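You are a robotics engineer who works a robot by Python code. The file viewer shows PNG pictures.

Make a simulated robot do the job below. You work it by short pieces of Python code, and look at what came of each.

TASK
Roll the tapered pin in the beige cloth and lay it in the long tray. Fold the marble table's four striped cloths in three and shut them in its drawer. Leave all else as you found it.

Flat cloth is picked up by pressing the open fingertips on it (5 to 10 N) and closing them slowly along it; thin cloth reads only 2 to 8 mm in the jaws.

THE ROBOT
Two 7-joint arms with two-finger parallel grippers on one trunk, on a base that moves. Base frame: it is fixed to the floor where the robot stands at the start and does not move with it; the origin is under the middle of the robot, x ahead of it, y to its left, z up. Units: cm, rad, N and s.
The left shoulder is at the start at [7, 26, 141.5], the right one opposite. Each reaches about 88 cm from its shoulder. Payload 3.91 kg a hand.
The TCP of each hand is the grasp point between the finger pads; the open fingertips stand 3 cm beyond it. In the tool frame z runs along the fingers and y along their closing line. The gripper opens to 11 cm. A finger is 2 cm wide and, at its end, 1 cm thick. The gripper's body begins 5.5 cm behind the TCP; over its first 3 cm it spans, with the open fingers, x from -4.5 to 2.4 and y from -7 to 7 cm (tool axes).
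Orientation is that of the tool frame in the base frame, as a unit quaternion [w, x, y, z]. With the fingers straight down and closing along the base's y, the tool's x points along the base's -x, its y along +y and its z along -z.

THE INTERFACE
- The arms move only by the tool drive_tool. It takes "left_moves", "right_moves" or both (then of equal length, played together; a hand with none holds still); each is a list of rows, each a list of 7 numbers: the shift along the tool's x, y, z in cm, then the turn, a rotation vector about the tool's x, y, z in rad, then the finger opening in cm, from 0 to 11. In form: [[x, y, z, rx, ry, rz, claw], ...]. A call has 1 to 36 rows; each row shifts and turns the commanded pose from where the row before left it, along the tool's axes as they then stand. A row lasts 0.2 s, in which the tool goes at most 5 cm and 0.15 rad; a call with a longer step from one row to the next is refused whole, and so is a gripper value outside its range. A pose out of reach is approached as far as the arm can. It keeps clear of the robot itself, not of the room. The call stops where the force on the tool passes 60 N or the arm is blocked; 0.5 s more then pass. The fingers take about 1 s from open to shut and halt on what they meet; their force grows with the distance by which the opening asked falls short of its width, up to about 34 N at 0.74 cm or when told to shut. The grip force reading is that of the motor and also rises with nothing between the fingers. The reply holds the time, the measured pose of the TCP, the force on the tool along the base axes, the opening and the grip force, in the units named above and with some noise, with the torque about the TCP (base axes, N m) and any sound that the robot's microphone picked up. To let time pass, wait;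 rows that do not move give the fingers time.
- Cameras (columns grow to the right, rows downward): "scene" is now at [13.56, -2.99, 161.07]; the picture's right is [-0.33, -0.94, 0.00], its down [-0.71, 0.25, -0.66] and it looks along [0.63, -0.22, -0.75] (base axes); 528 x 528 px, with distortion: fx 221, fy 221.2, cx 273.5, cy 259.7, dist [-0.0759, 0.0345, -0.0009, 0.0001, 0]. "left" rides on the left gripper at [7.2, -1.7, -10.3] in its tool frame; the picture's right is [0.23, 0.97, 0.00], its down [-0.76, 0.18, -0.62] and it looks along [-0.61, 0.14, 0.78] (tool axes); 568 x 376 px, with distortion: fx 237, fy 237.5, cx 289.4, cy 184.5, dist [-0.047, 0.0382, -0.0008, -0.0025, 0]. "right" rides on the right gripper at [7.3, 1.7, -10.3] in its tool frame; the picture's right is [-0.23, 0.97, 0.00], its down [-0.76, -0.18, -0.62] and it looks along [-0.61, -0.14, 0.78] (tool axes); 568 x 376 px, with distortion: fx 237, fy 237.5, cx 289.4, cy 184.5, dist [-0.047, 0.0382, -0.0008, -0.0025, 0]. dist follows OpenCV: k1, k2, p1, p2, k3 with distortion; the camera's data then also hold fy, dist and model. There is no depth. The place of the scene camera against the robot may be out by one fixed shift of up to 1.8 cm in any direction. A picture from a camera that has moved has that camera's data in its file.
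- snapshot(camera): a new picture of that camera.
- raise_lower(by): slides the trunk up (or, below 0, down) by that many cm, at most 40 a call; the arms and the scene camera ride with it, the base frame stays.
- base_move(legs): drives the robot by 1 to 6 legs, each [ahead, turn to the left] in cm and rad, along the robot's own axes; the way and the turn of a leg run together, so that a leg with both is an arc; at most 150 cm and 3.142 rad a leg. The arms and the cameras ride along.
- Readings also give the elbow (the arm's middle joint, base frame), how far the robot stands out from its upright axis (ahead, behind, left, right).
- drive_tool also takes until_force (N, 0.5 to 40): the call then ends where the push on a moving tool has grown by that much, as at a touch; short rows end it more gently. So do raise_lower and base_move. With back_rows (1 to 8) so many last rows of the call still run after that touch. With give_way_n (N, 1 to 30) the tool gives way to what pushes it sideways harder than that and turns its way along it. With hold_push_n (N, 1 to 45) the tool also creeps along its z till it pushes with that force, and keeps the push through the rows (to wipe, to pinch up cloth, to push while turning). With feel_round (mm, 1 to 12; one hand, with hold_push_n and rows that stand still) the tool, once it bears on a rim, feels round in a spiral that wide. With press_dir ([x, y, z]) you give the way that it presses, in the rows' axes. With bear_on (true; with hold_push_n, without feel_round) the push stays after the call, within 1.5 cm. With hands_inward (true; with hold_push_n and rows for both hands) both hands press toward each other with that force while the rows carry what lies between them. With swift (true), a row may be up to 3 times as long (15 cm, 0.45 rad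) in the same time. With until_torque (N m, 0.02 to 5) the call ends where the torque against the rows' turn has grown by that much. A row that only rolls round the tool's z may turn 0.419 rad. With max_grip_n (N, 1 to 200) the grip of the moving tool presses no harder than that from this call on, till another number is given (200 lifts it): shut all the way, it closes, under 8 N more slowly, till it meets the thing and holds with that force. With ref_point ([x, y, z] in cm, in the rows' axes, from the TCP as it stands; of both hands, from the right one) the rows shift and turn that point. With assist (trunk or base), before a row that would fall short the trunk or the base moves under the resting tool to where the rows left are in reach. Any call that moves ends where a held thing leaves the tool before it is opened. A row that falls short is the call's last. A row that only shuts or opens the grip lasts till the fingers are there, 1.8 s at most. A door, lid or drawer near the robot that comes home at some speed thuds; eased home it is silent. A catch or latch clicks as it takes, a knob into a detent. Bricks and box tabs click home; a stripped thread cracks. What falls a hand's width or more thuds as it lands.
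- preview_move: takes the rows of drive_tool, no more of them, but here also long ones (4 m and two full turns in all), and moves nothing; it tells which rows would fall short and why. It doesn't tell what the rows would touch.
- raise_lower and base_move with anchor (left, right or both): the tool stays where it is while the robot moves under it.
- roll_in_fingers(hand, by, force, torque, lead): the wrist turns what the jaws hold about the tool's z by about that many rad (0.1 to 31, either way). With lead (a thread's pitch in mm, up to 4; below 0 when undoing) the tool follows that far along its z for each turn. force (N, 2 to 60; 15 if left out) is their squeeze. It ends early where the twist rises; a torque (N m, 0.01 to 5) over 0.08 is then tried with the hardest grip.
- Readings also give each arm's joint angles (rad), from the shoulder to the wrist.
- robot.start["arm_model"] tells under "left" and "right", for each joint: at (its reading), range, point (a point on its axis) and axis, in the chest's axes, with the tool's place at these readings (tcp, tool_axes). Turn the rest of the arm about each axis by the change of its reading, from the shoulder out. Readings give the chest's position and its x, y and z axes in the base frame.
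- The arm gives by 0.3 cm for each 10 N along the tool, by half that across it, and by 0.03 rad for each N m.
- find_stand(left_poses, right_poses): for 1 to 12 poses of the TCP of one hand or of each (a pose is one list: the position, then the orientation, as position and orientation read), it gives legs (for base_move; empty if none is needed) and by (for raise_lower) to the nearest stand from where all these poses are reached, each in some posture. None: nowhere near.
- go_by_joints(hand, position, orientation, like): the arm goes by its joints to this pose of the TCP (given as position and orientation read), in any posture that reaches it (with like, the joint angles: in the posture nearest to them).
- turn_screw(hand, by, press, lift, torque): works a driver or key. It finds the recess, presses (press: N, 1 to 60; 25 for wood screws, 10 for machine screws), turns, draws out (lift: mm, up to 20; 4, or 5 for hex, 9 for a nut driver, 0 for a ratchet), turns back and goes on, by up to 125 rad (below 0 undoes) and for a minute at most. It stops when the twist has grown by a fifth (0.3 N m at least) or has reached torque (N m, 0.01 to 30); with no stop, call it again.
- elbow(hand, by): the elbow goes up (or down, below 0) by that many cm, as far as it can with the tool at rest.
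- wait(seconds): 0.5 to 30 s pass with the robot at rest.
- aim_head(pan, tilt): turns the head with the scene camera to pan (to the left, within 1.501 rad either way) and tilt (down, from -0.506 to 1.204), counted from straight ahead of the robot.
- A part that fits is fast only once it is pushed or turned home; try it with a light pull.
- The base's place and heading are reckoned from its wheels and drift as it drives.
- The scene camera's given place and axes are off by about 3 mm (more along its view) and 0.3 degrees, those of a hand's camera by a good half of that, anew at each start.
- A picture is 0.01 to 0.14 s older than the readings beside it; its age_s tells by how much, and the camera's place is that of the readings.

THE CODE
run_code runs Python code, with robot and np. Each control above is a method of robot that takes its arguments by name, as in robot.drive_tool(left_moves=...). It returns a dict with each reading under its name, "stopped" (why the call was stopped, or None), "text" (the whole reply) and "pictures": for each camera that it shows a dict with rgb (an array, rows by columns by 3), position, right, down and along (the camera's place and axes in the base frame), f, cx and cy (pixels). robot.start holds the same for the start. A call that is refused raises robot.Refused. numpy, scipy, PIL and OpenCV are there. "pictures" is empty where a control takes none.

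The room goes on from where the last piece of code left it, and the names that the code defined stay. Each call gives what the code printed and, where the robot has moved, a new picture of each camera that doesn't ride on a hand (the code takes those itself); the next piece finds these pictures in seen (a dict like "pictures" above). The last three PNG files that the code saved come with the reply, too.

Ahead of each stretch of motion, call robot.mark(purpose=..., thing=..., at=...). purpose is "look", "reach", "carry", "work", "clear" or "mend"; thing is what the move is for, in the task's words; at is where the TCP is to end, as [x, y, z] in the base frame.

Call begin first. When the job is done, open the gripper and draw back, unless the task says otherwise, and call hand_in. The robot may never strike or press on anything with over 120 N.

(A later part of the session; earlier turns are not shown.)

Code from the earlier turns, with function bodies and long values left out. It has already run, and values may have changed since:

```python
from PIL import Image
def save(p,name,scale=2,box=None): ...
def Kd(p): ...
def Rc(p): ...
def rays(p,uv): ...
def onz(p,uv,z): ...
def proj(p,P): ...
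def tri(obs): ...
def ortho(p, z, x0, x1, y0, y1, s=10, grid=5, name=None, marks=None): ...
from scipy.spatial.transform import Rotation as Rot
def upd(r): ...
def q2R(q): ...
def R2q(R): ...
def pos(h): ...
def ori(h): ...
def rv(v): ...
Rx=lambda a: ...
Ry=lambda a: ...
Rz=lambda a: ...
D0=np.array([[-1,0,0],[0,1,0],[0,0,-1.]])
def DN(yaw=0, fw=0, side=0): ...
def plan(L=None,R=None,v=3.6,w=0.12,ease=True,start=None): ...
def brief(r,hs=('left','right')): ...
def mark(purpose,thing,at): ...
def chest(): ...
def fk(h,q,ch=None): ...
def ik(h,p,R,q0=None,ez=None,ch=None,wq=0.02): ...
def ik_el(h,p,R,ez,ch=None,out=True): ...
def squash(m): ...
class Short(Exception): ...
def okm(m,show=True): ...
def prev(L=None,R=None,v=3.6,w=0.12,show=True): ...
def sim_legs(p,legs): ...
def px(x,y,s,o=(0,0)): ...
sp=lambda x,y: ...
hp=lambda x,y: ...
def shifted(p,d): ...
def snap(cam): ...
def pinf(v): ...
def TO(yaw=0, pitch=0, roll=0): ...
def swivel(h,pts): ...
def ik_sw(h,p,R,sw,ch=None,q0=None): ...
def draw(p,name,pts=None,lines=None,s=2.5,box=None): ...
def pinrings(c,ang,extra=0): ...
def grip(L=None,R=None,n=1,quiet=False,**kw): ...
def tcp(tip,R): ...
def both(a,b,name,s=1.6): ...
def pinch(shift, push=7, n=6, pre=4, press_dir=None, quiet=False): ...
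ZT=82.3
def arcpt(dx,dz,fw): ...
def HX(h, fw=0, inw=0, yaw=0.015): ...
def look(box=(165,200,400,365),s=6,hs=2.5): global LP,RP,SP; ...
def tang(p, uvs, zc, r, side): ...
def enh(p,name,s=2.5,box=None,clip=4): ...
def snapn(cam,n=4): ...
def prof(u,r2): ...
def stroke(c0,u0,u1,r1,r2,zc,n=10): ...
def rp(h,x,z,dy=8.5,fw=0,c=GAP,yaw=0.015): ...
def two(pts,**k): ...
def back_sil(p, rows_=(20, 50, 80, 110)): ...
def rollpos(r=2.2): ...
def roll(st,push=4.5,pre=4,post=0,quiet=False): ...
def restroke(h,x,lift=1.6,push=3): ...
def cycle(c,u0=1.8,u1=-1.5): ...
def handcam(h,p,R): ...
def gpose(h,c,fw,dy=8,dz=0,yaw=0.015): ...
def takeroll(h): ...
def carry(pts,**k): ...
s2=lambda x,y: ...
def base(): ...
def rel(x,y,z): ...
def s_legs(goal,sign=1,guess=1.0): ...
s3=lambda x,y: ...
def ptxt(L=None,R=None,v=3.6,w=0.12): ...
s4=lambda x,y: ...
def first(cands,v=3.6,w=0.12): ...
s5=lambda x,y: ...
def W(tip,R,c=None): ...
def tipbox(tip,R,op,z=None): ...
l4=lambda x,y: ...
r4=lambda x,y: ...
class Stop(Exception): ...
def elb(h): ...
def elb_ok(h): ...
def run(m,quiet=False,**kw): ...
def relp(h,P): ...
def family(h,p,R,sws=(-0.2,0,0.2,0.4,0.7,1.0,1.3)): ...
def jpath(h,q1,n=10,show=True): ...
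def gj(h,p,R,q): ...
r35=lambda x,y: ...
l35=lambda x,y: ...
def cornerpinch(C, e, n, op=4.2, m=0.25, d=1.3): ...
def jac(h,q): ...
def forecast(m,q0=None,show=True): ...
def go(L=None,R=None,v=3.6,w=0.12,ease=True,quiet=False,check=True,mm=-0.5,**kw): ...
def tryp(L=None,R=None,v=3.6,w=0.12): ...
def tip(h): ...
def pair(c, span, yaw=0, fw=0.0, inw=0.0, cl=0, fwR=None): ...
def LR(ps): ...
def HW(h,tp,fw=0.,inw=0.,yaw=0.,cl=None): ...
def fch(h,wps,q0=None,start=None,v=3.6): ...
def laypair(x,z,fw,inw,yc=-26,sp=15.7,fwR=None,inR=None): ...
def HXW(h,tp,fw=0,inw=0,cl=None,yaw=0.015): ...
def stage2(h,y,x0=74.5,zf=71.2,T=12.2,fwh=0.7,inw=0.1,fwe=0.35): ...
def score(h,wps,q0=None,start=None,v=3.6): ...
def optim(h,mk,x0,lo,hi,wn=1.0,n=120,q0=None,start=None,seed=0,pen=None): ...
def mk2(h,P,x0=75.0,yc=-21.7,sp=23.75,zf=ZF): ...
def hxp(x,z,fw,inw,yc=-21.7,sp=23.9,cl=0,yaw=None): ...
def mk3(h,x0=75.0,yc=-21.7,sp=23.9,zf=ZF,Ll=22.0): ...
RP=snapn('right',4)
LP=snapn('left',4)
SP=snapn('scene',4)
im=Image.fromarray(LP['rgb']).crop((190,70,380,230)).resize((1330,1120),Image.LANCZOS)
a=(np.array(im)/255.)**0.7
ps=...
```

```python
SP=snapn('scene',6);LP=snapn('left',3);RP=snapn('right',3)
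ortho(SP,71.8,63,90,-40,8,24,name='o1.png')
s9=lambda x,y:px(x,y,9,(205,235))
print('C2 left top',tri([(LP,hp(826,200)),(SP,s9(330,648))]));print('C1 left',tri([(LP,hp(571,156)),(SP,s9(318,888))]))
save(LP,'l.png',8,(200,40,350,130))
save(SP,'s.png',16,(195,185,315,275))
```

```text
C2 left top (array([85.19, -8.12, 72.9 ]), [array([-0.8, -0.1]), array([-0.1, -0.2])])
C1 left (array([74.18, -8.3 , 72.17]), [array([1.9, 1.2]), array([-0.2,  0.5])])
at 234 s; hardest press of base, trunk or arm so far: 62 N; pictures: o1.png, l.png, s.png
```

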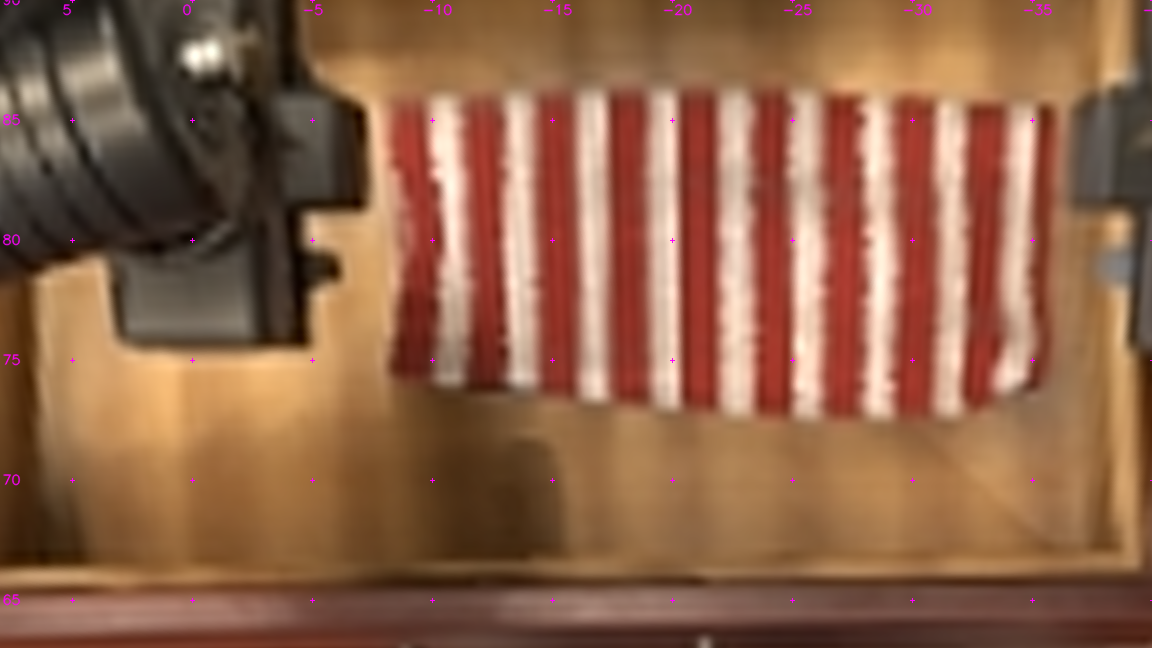

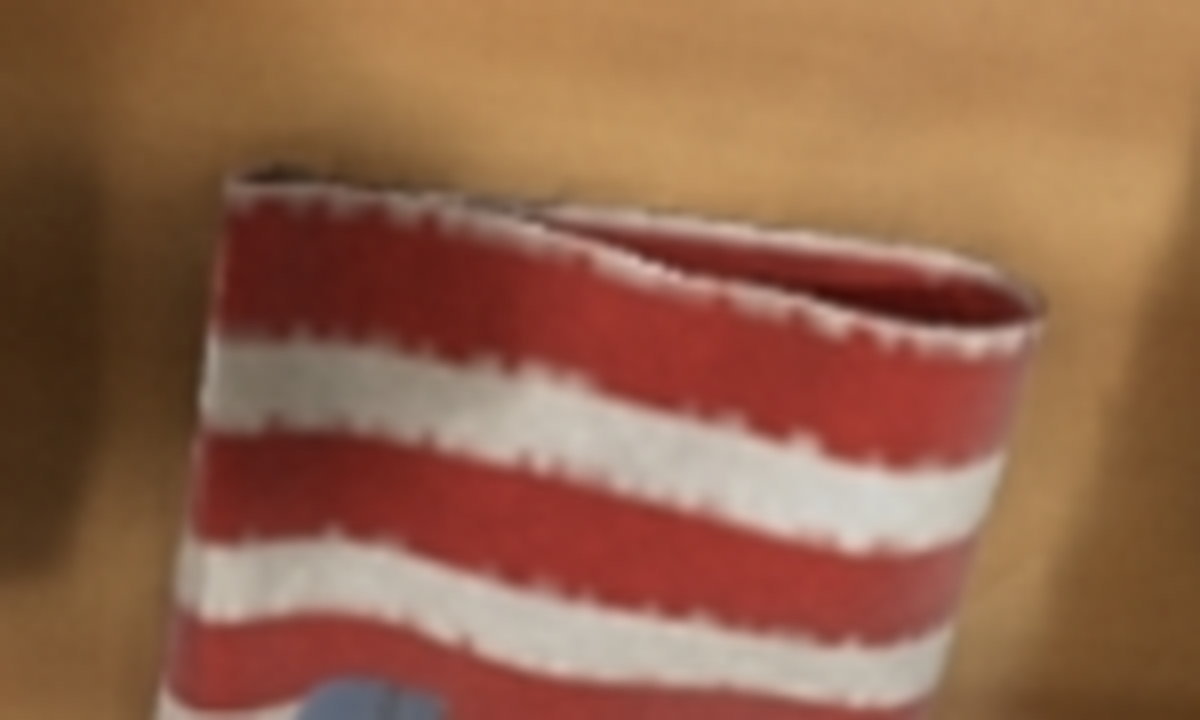

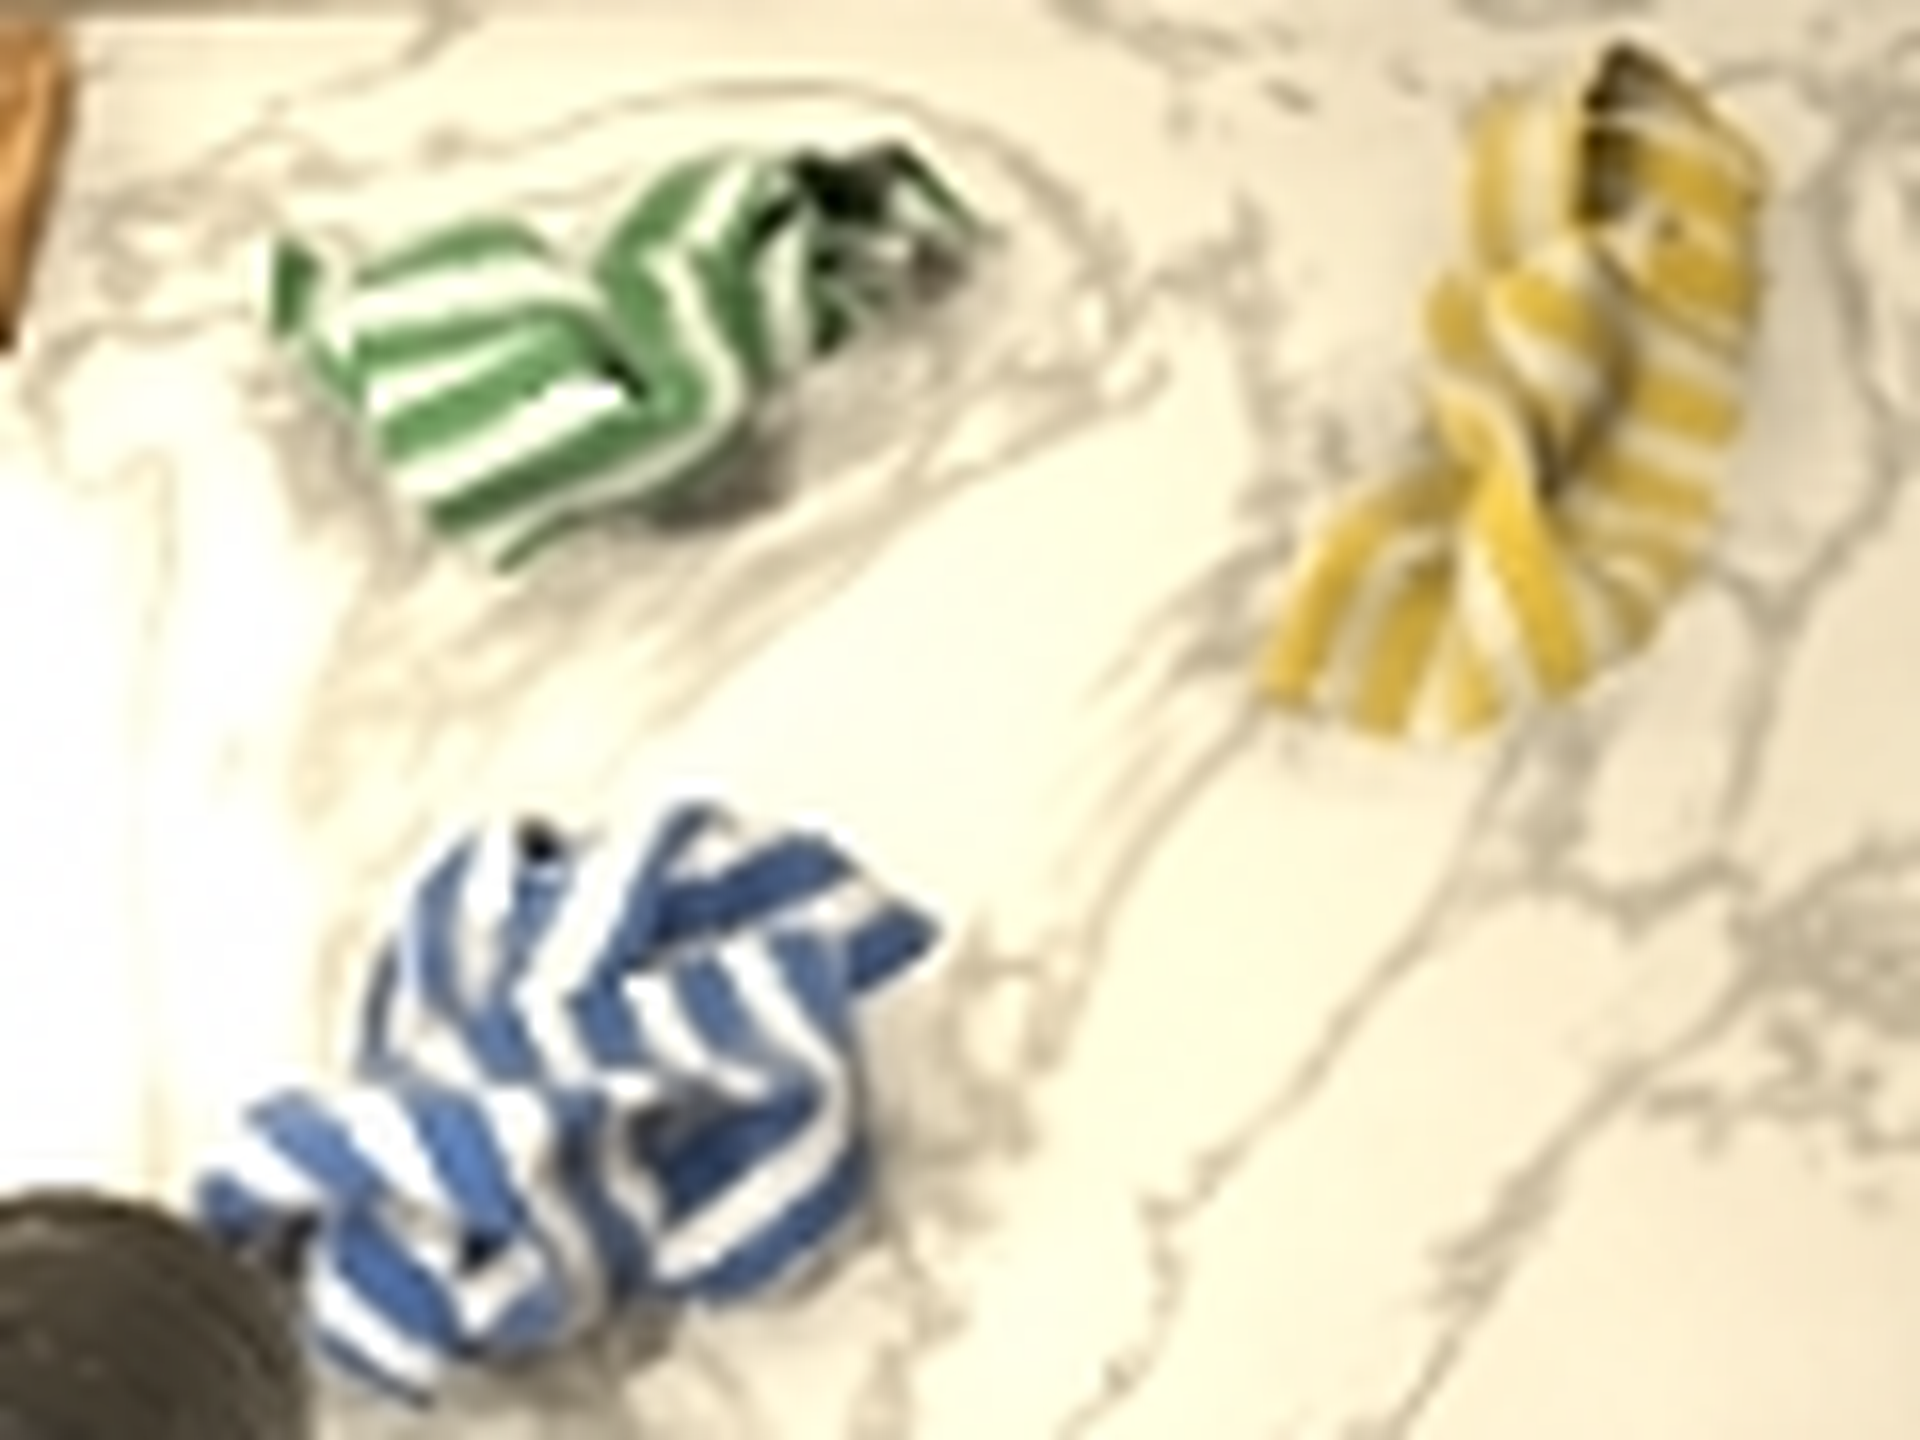

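```python
wl=[HXW('left',[85,1,92],.3,.1,4.2),HXW('left',[95,7,93],.35,0.05,4.2)]
tryp(wl)
mark('reach','blue striped cloth',wl[-1][0])
go(L=wl)
LP=snapn('left',3);save(LP,'l.png',2.5);LP1=LP
```

```text
9 every row is in reach
  fc left margin 22.9 at [ 38.    39.92 125.81] end [ 36.29  47.75 133.54] q [ 1.35  0.7  -2.    1.65 -0.75 -0.45  0.85] err 0.01
t 235.9 stopped=None
 l p=[93.95, 7.18, 95.86] F=[-0.2, 0.0, 0.0] open=4.26 g=0.1 elb=[75.2, 26.1, 133.7] j=[1.356, 0.696, -2.005, 1.653, -0.738, -0.454, 0.841]
  >> left joints allow a turn about the tool's z of: [4.014, -2.443] | hardest press of base, trunk or arm so far: 62 N | stops so far: 2
at 236 s; hardest press of base, trunk or arm so far: 62 N; pictures: scene, l.png
```

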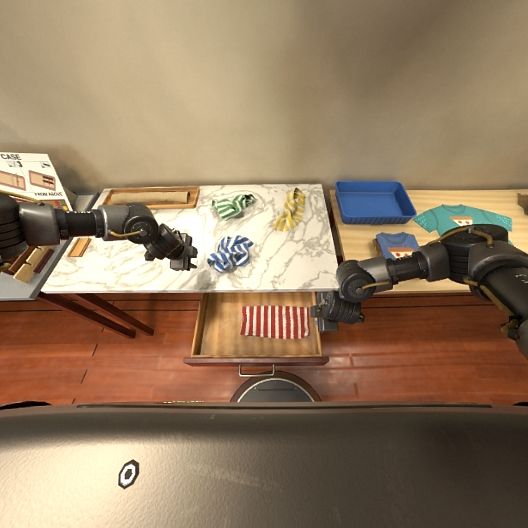

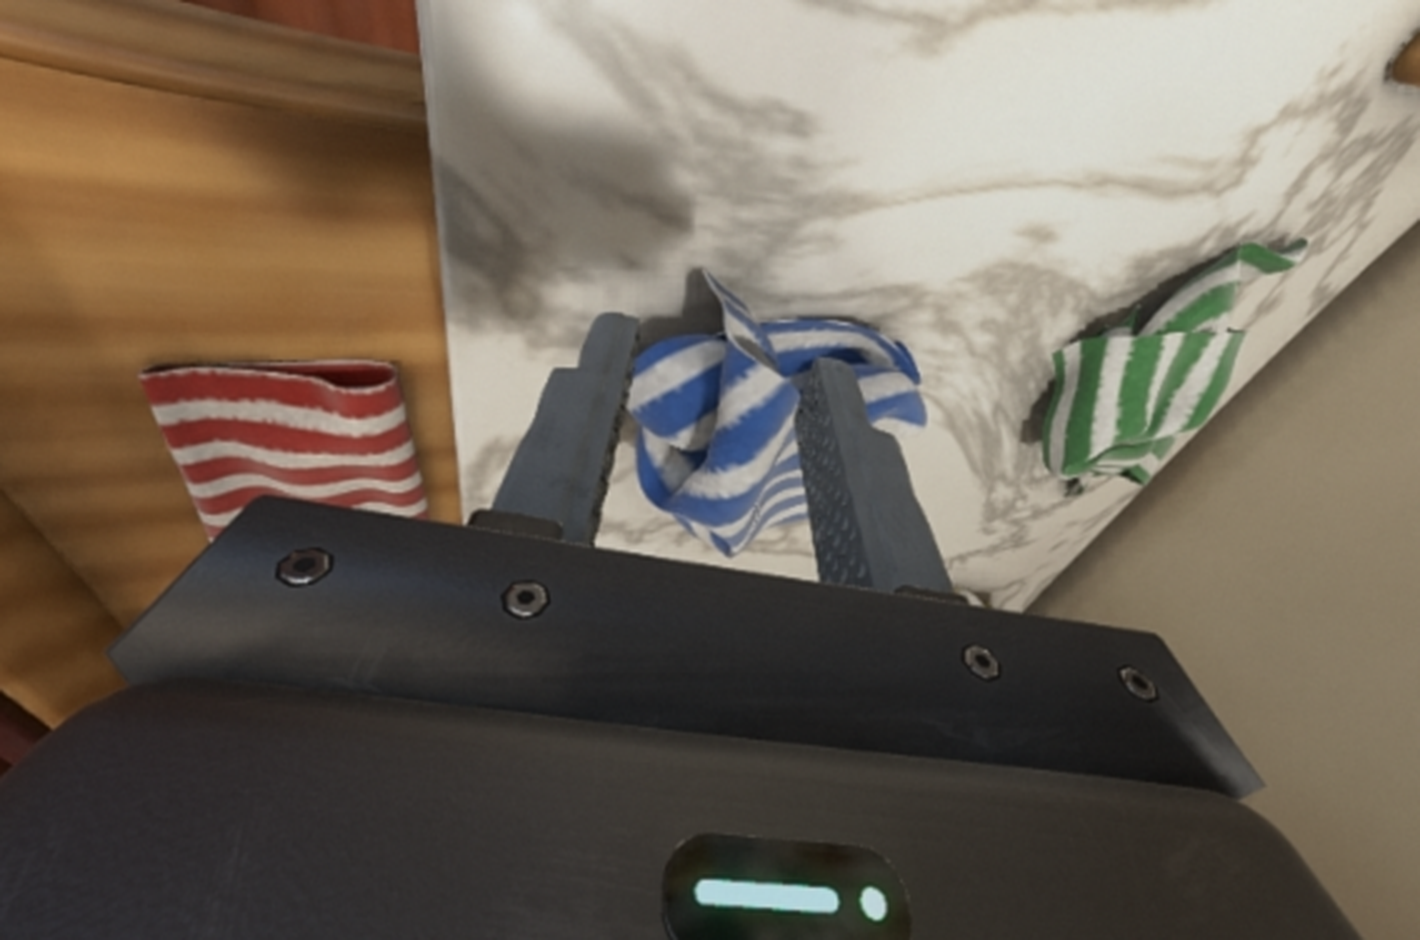

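```python
LP=snapn('left',6);SP=snapn('scene',8);RP=snapn('right',4)
save(LP,'l.png',10,(240,95,380,230));save(SP,'s.png',24,(200,228,262,278))
```

```text
at 236 s; hardest press of base, trunk or arm so far: 62 N; pictures: l.png, s.png
```

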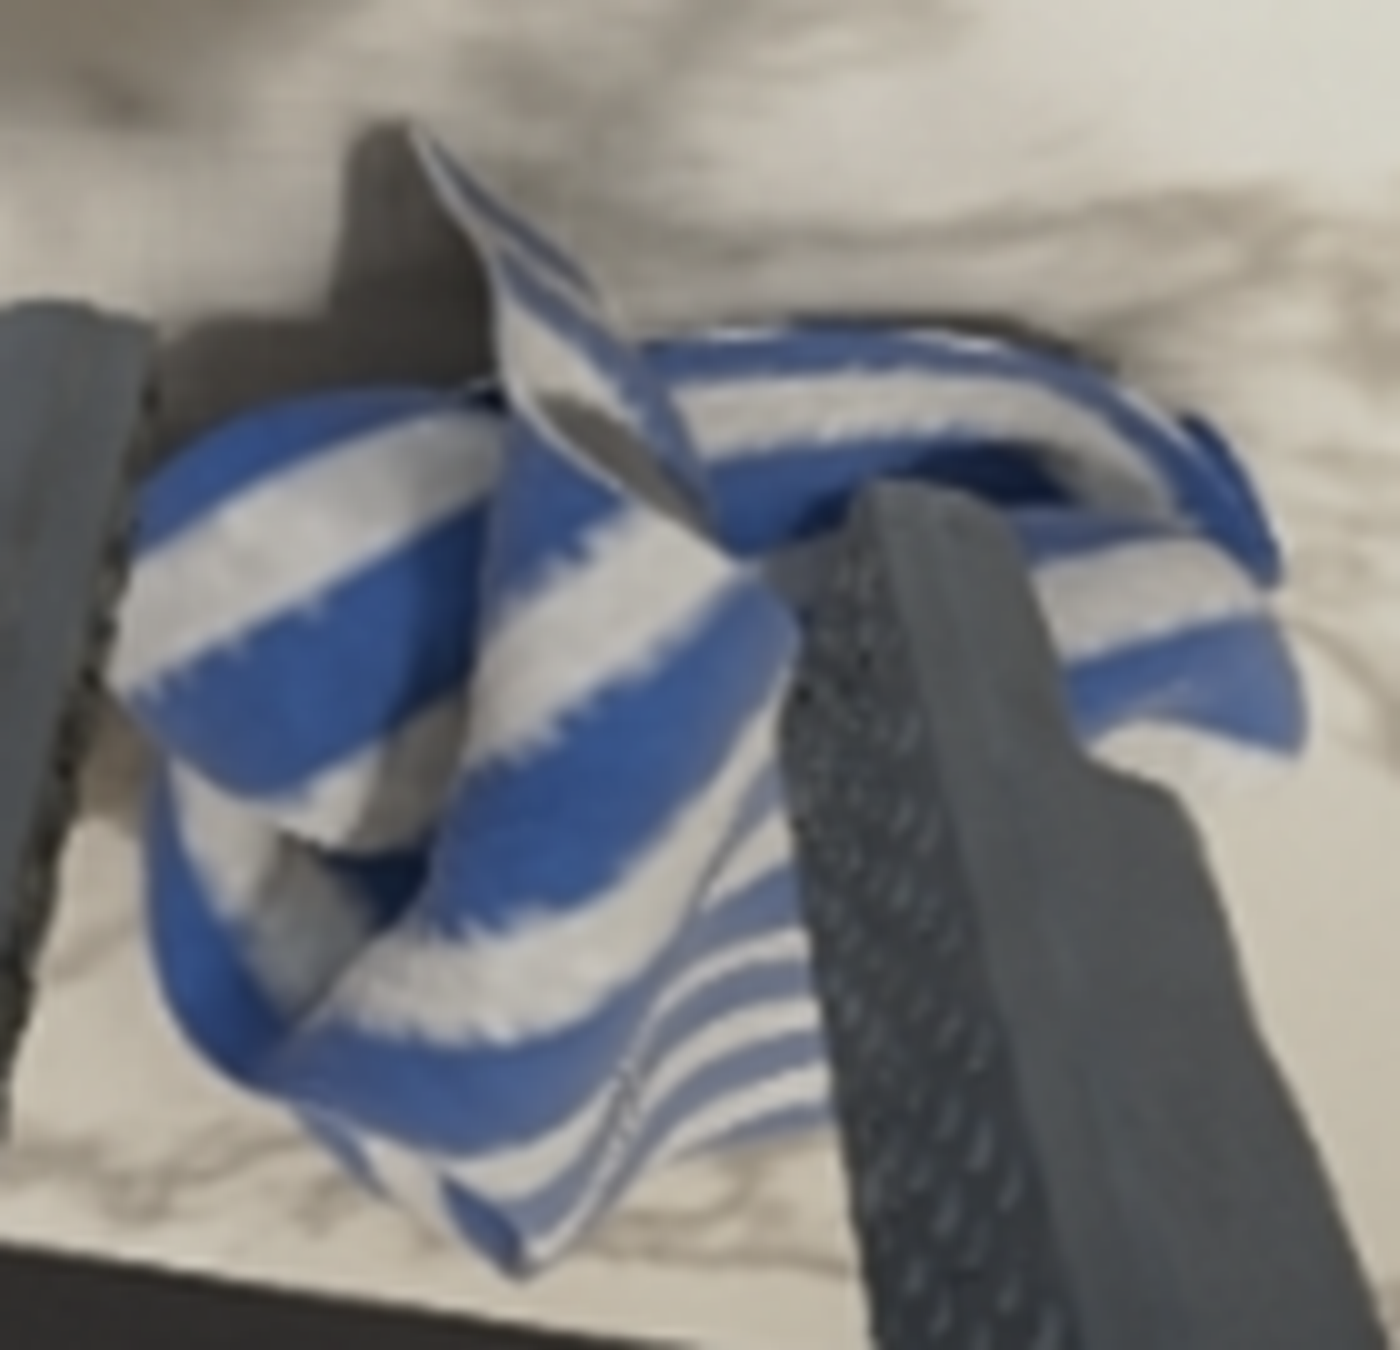

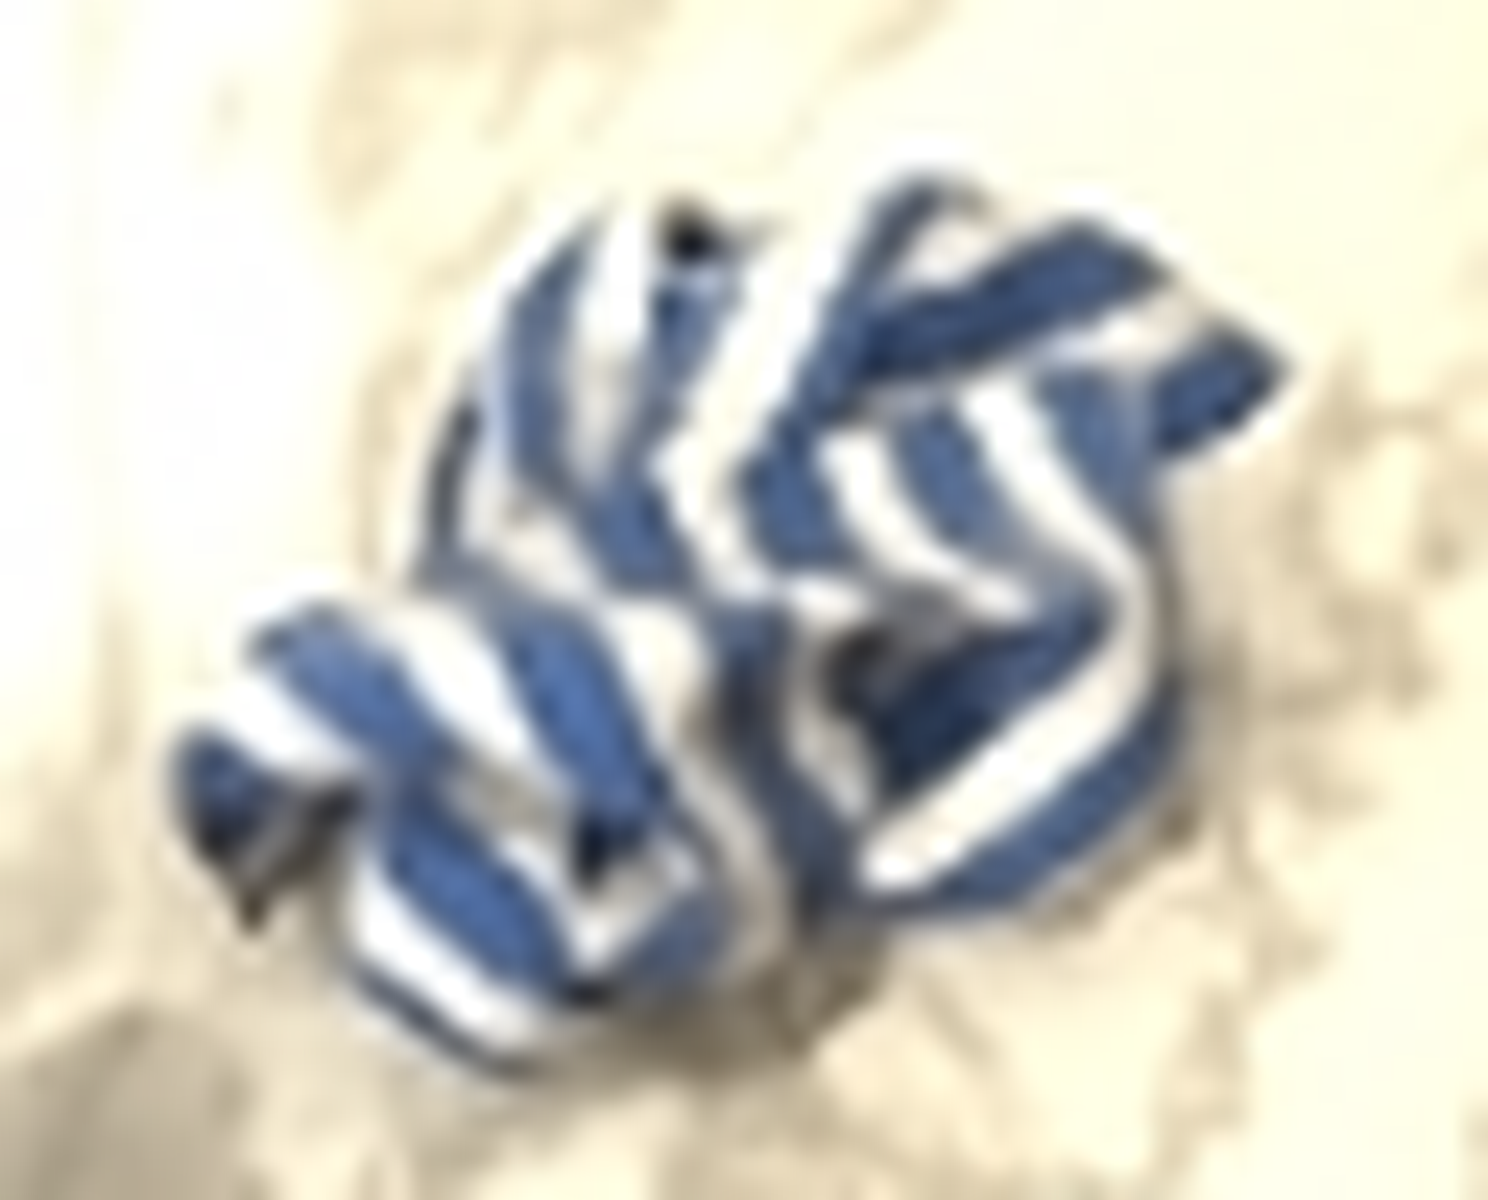

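```python
l10=lambda x,y:px(x,y,10,(240,95));s24=lambda x,y:px(x,y,24,(200,228))
print(onz(LP,[l10(410,120),l10(520,205),l10(605,305),l10(650,345),l10(900,320),l10(1100,375)],ZT+.1).round(2))
print(onz(SP,[s24(250,930),s24(1290,365)],ZT+.1).round(2))
for a,b in (((505,395),(180,830)),((620,495),(185,745)),((745,565),(250,650)),((800,635),(330,605)),((110,680),(500,1080))):
    print(tri([(LP,l10(*a)),(SP,s24(*b))]))
print(tip('left'),LP['position'])
```

```text
[[ 98.54   4.66  82.4 ]
 [100.05   3.79  82.4 ]
 [101.45   2.62  82.4 ]
 [102.19   2.13  82.4 ]
 [105.5    2.64  82.4 ]
 [108.86   2.02  82.4 ]]
[[ 98.77   4.69  82.4 ]
 [110.88 -12.5   82.4 ]]
(array([97.77,  4.44, 87.42]), [array([-1.1, -0.5]), array([ 0. , -0.3])])
(array([98.56,  4.19, 88.65]), [array([-0.7, -0.3]), array([ 0. , -0.2])])
(array([100.25,   3.4 ,  88.67]), [array([0.5, 0.2]), array([-0. ,  0.1])])
(array([101.38,   2.33,  88.35]), [array([0.3, 0.1]), array([-0. ,  0.1])])
(array([95.07, -0.7 , 84.73]), [array([-4. , -1.8]), array([ 0.2, -1.2])])
[94.99  7.05 93.05] [ 88.91  14.81 104.71]
at 236 s; hardest press of base, trunk or arm so far: 62 N; pictures: none, as the robot has not moved
```

```python
Rg=Rz(-0.6)@Ry(-0.85)@D0;Pg=np.array([100.05,3.65,83.45])
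wl=[W(Pg-Rg[:,2]*8+[0,0,1],Rz(-0.8)@Ry(-0.7)@D0,3.2),W(Pg-Rg[:,2]*4.5,Rg,3.0),W(Pg,Rg,3.0)]
tryp(wl)
mark('reach','blue striped cloth',wl[-1][0])
go(L=wl[:2],v=2.5)
LP=snapn('left',2);save(LP,'l.png',2.5)
draw(LP,'l2.png',pts=np.array([[98.6,4.65,82.4],Pg]),lines=[np.array([tip('left'),Pg])],s=6,box=(200,40,380,200))
```

```text
13 every row is in reach
  fc left margin 29.1 at [ 29.08  46.99 119.83] end [ 29.08  46.99 119.83] q [ 0.82  0.68 -1.72  1.2   0.07 -0.07  1.23] err 0.01
t 238.8 stopped=None
 l p=[95.38, 6.85, 88.31] F=[0.0, 0.1, -0.2] open=3.07 g=0.0 elb=[66.1, 29.2, 122.2] j=[0.838, 0.81, -1.731, 1.395, 0.079, -0.141, 1.223]
  >> left joints allow a turn about the tool's z of: [4.538, -3.665] | hardest press of base, trunk or arm so far: 62 N | stops so far: 2
at 239 s; hardest press of base, trunk or arm so far: 62 N; pictures: scene, l.png, l2.png
```

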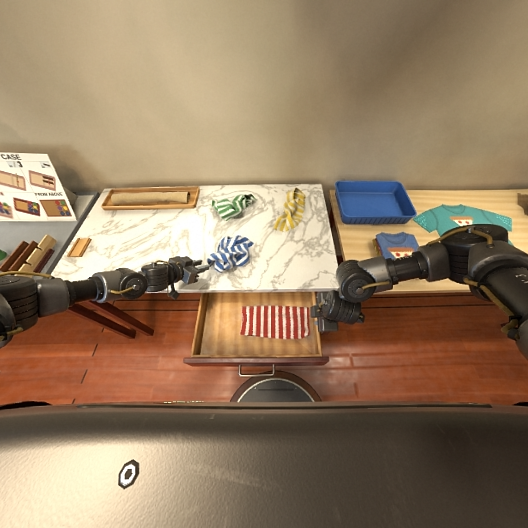

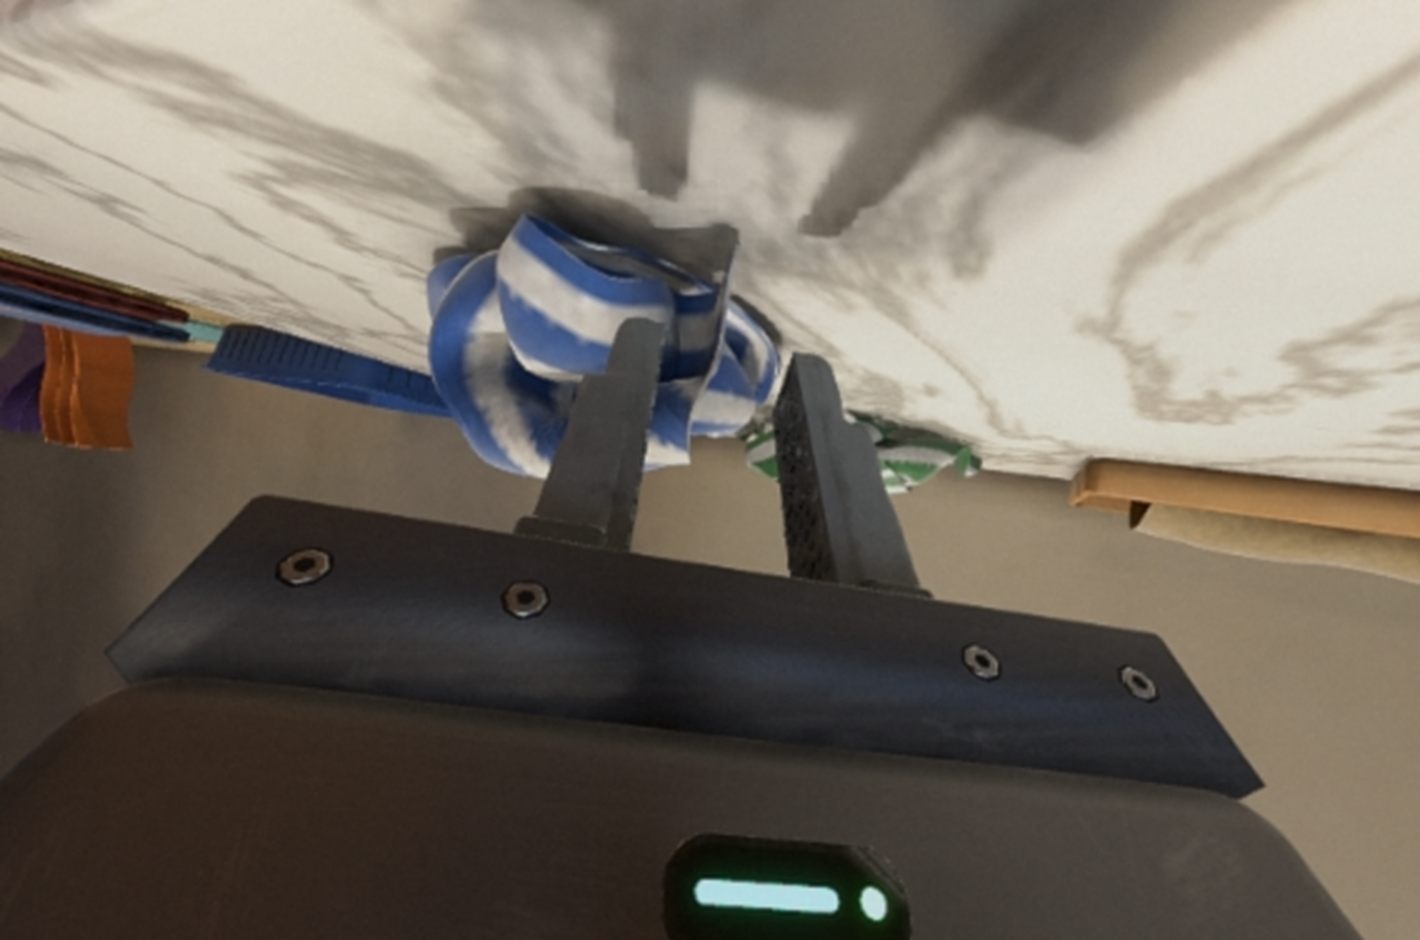

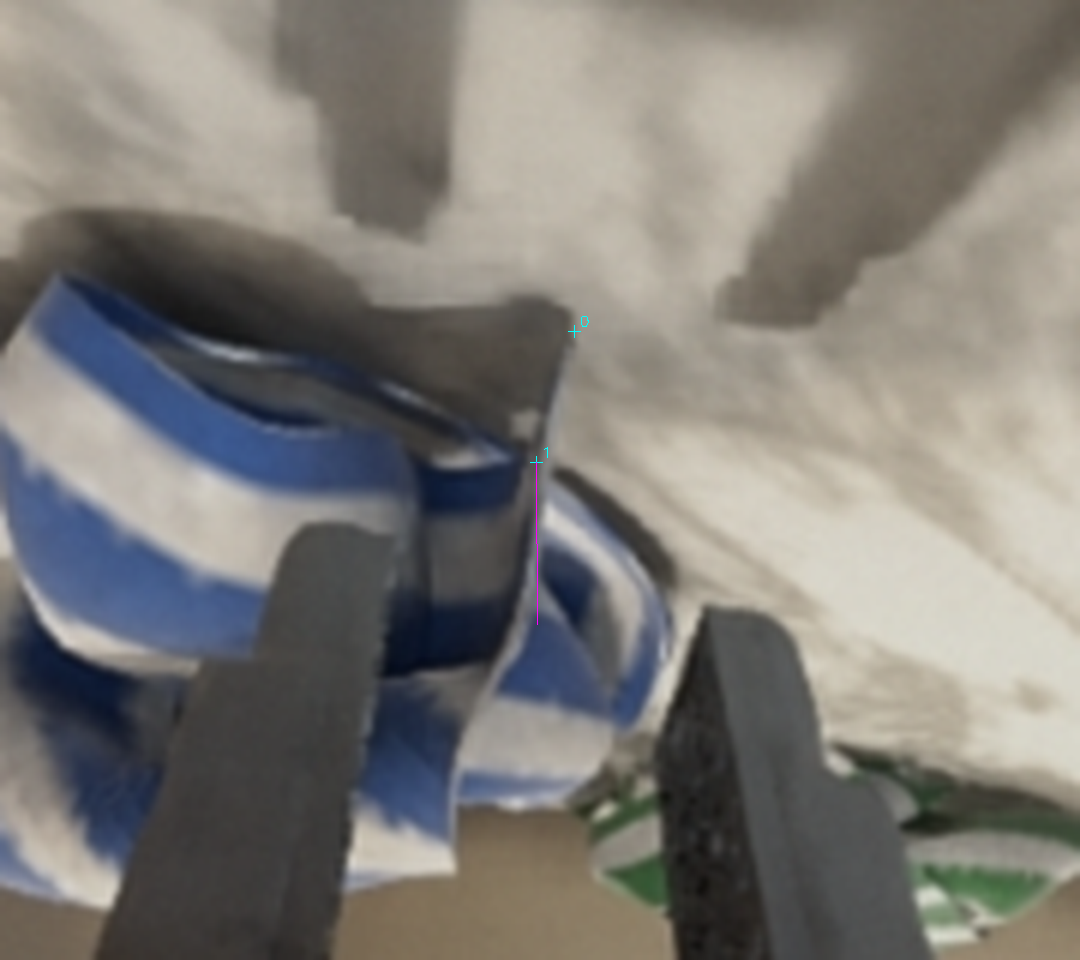

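```python
go(L=[W(Pg,Rg,2.4)],v=1.5,quiet=True)
grip(L=0)
LP=snapn('left',2);save(LP,'l.png',2.5)
```

```text
t 241.4 stopped=None
 l p=[98.22, 4.88, 85.45] F=[0.0, 0.0, 0.1] open=0.20 g=33.6 elb=[68.0, 25.3, 119.8] j=[0.82, 0.679, -1.712, 1.197, 0.065, -0.079, 1.229]
  >> left joints allow a turn about the tool's z of: [4.712, -3.84] | hardest press of base, trunk or arm so far: 62 N | stops so far: 2
at 241 s; hardest press of base, trunk or arm so far: 62 N; pictures: scene, l.png
```

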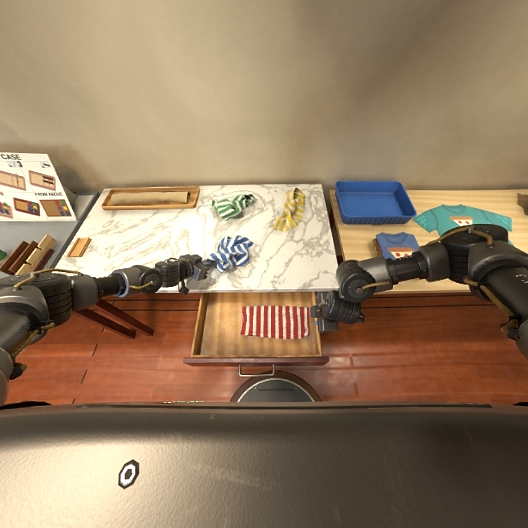

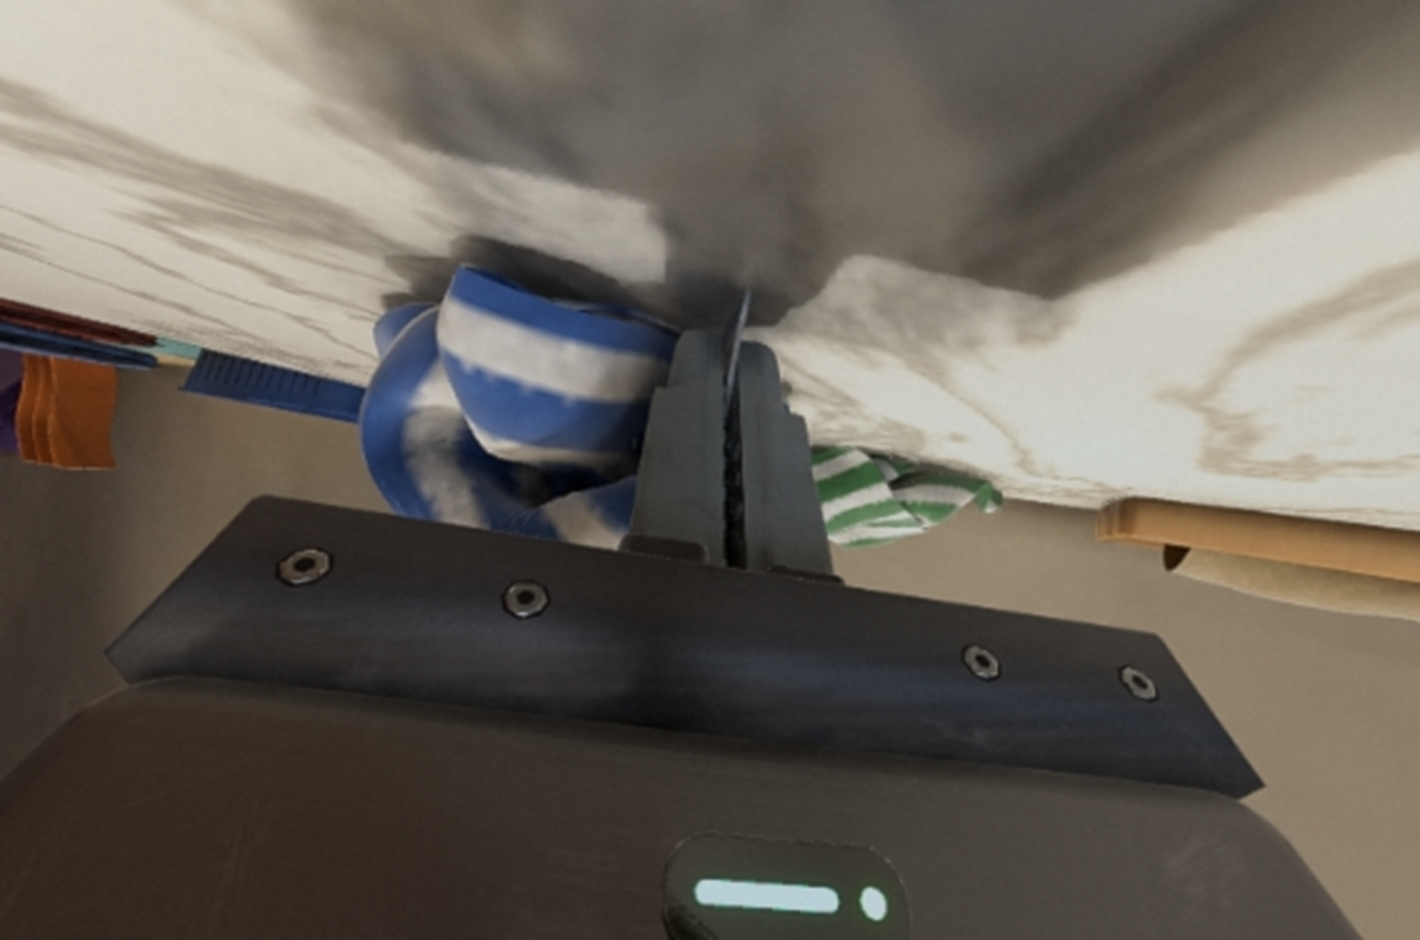

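```python
def slerp(A,B,u): return A@rv(u*Rot.from_matrix(A.T@B).as_rotvec())
def mk(x):
    Re=HX('left',x[0],x[1],x[2])
    return [W([99.5,2,92],slerp(Rg,Re,x[3]),0),W([x[5],-6,109],slerp(Rg,Re,x[4]),0),W([x[5],-12,124],Re,0)]
xb,f=optim('left',mk,[1.1,0,0,.15,.6,100],[.5,-.3,-.8,0,.3,96],[1.57,.3,.3,.5,.9,106],wn=np.array([1,4,1,1,1,.1]))
print(f['Q'][::2].round(2));print(f['E'][::2].round(0).tolist());print(ptxt(mk(xb)))
```

```text
left x [  0.8   -0.    -0.2    0.16   0.76 100.66] J 8.4 marg 20.0 err 0.00 lim 0.20
[[ 0.85  0.71 -1.72  1.27  0.04 -0.13  1.21]
 [ 0.98  0.79 -1.75  1.53 -0.06 -0.32  1.13]
 [ 1.11  0.81 -1.77  1.7  -0.2  -0.48  1.05]
 [ 1.23  0.77 -1.79  1.8  -0.36 -0.62  1.01]
 [ 1.36  0.7  -1.79  1.87 -0.57 -0.73  1.02]
 [ 1.49  0.61 -1.79  1.94 -0.82 -0.77  1.12]
 [ 1.64  0.51 -1.77  1.98 -1.06 -0.73  1.27]
 [ 1.78  0.41 -1.74  1.99 -1.23 -0.63  1.36]]
[[29.0, 48.0, 121.0], [30.0, 50.0, 125.0], [31.0, 51.0, 128.0], [34.0, 50.0, 131.0], [36.0, 48.0, 134.0], [39.0, 45.0, 138.0], [41.0, 41.0, 143.0], [42.0, 38.0, 149.0]]
16 every row is in reach
at 241 s; hardest press of base, trunk or arm so far: 62 N; pictures: scene
```

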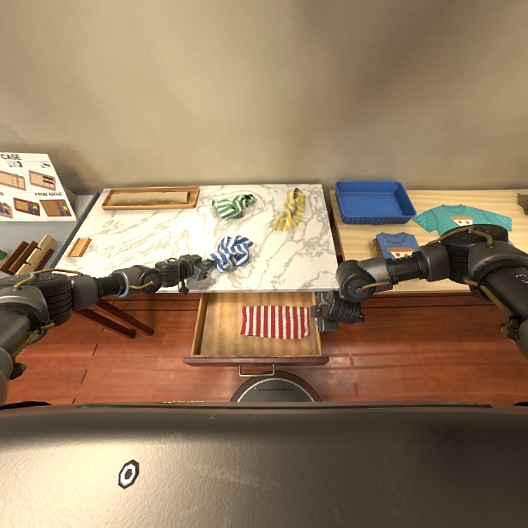

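```python
wl=mk([0.95,0,-0.15,.16,.72,100.5])
mark('work','blue striped cloth',wl[-1][0])
go(L=wl)
LP=snapn('left',2);save(LP,'l.png',2.5);SP=snapn('scene',6);save(SP,'s.png',9,(190,150,330,290));RP=snapn('right',2);save(RP,'r.png',2.5)
```

```text
t 244.9 stopped=None
 l p=[97.92, -11.75, 125.75] F=[-0.7, -0.3, -0.4] open=0.20 g=34.1 elb=[81.0, 12.7, 151.3] j=[1.862, 0.311, -1.881, 2.073, -1.276, -0.815, 1.602]
  >> left joints allow a turn about the tool's z of: [4.712, -1.396] | hardest press of base, trunk or arm so far: 62 N | stops so far: 2
at 252 s; hardest press of base, trunk or arm so far: 62 N; pictures: scene, l.png, s.png, r.png
```

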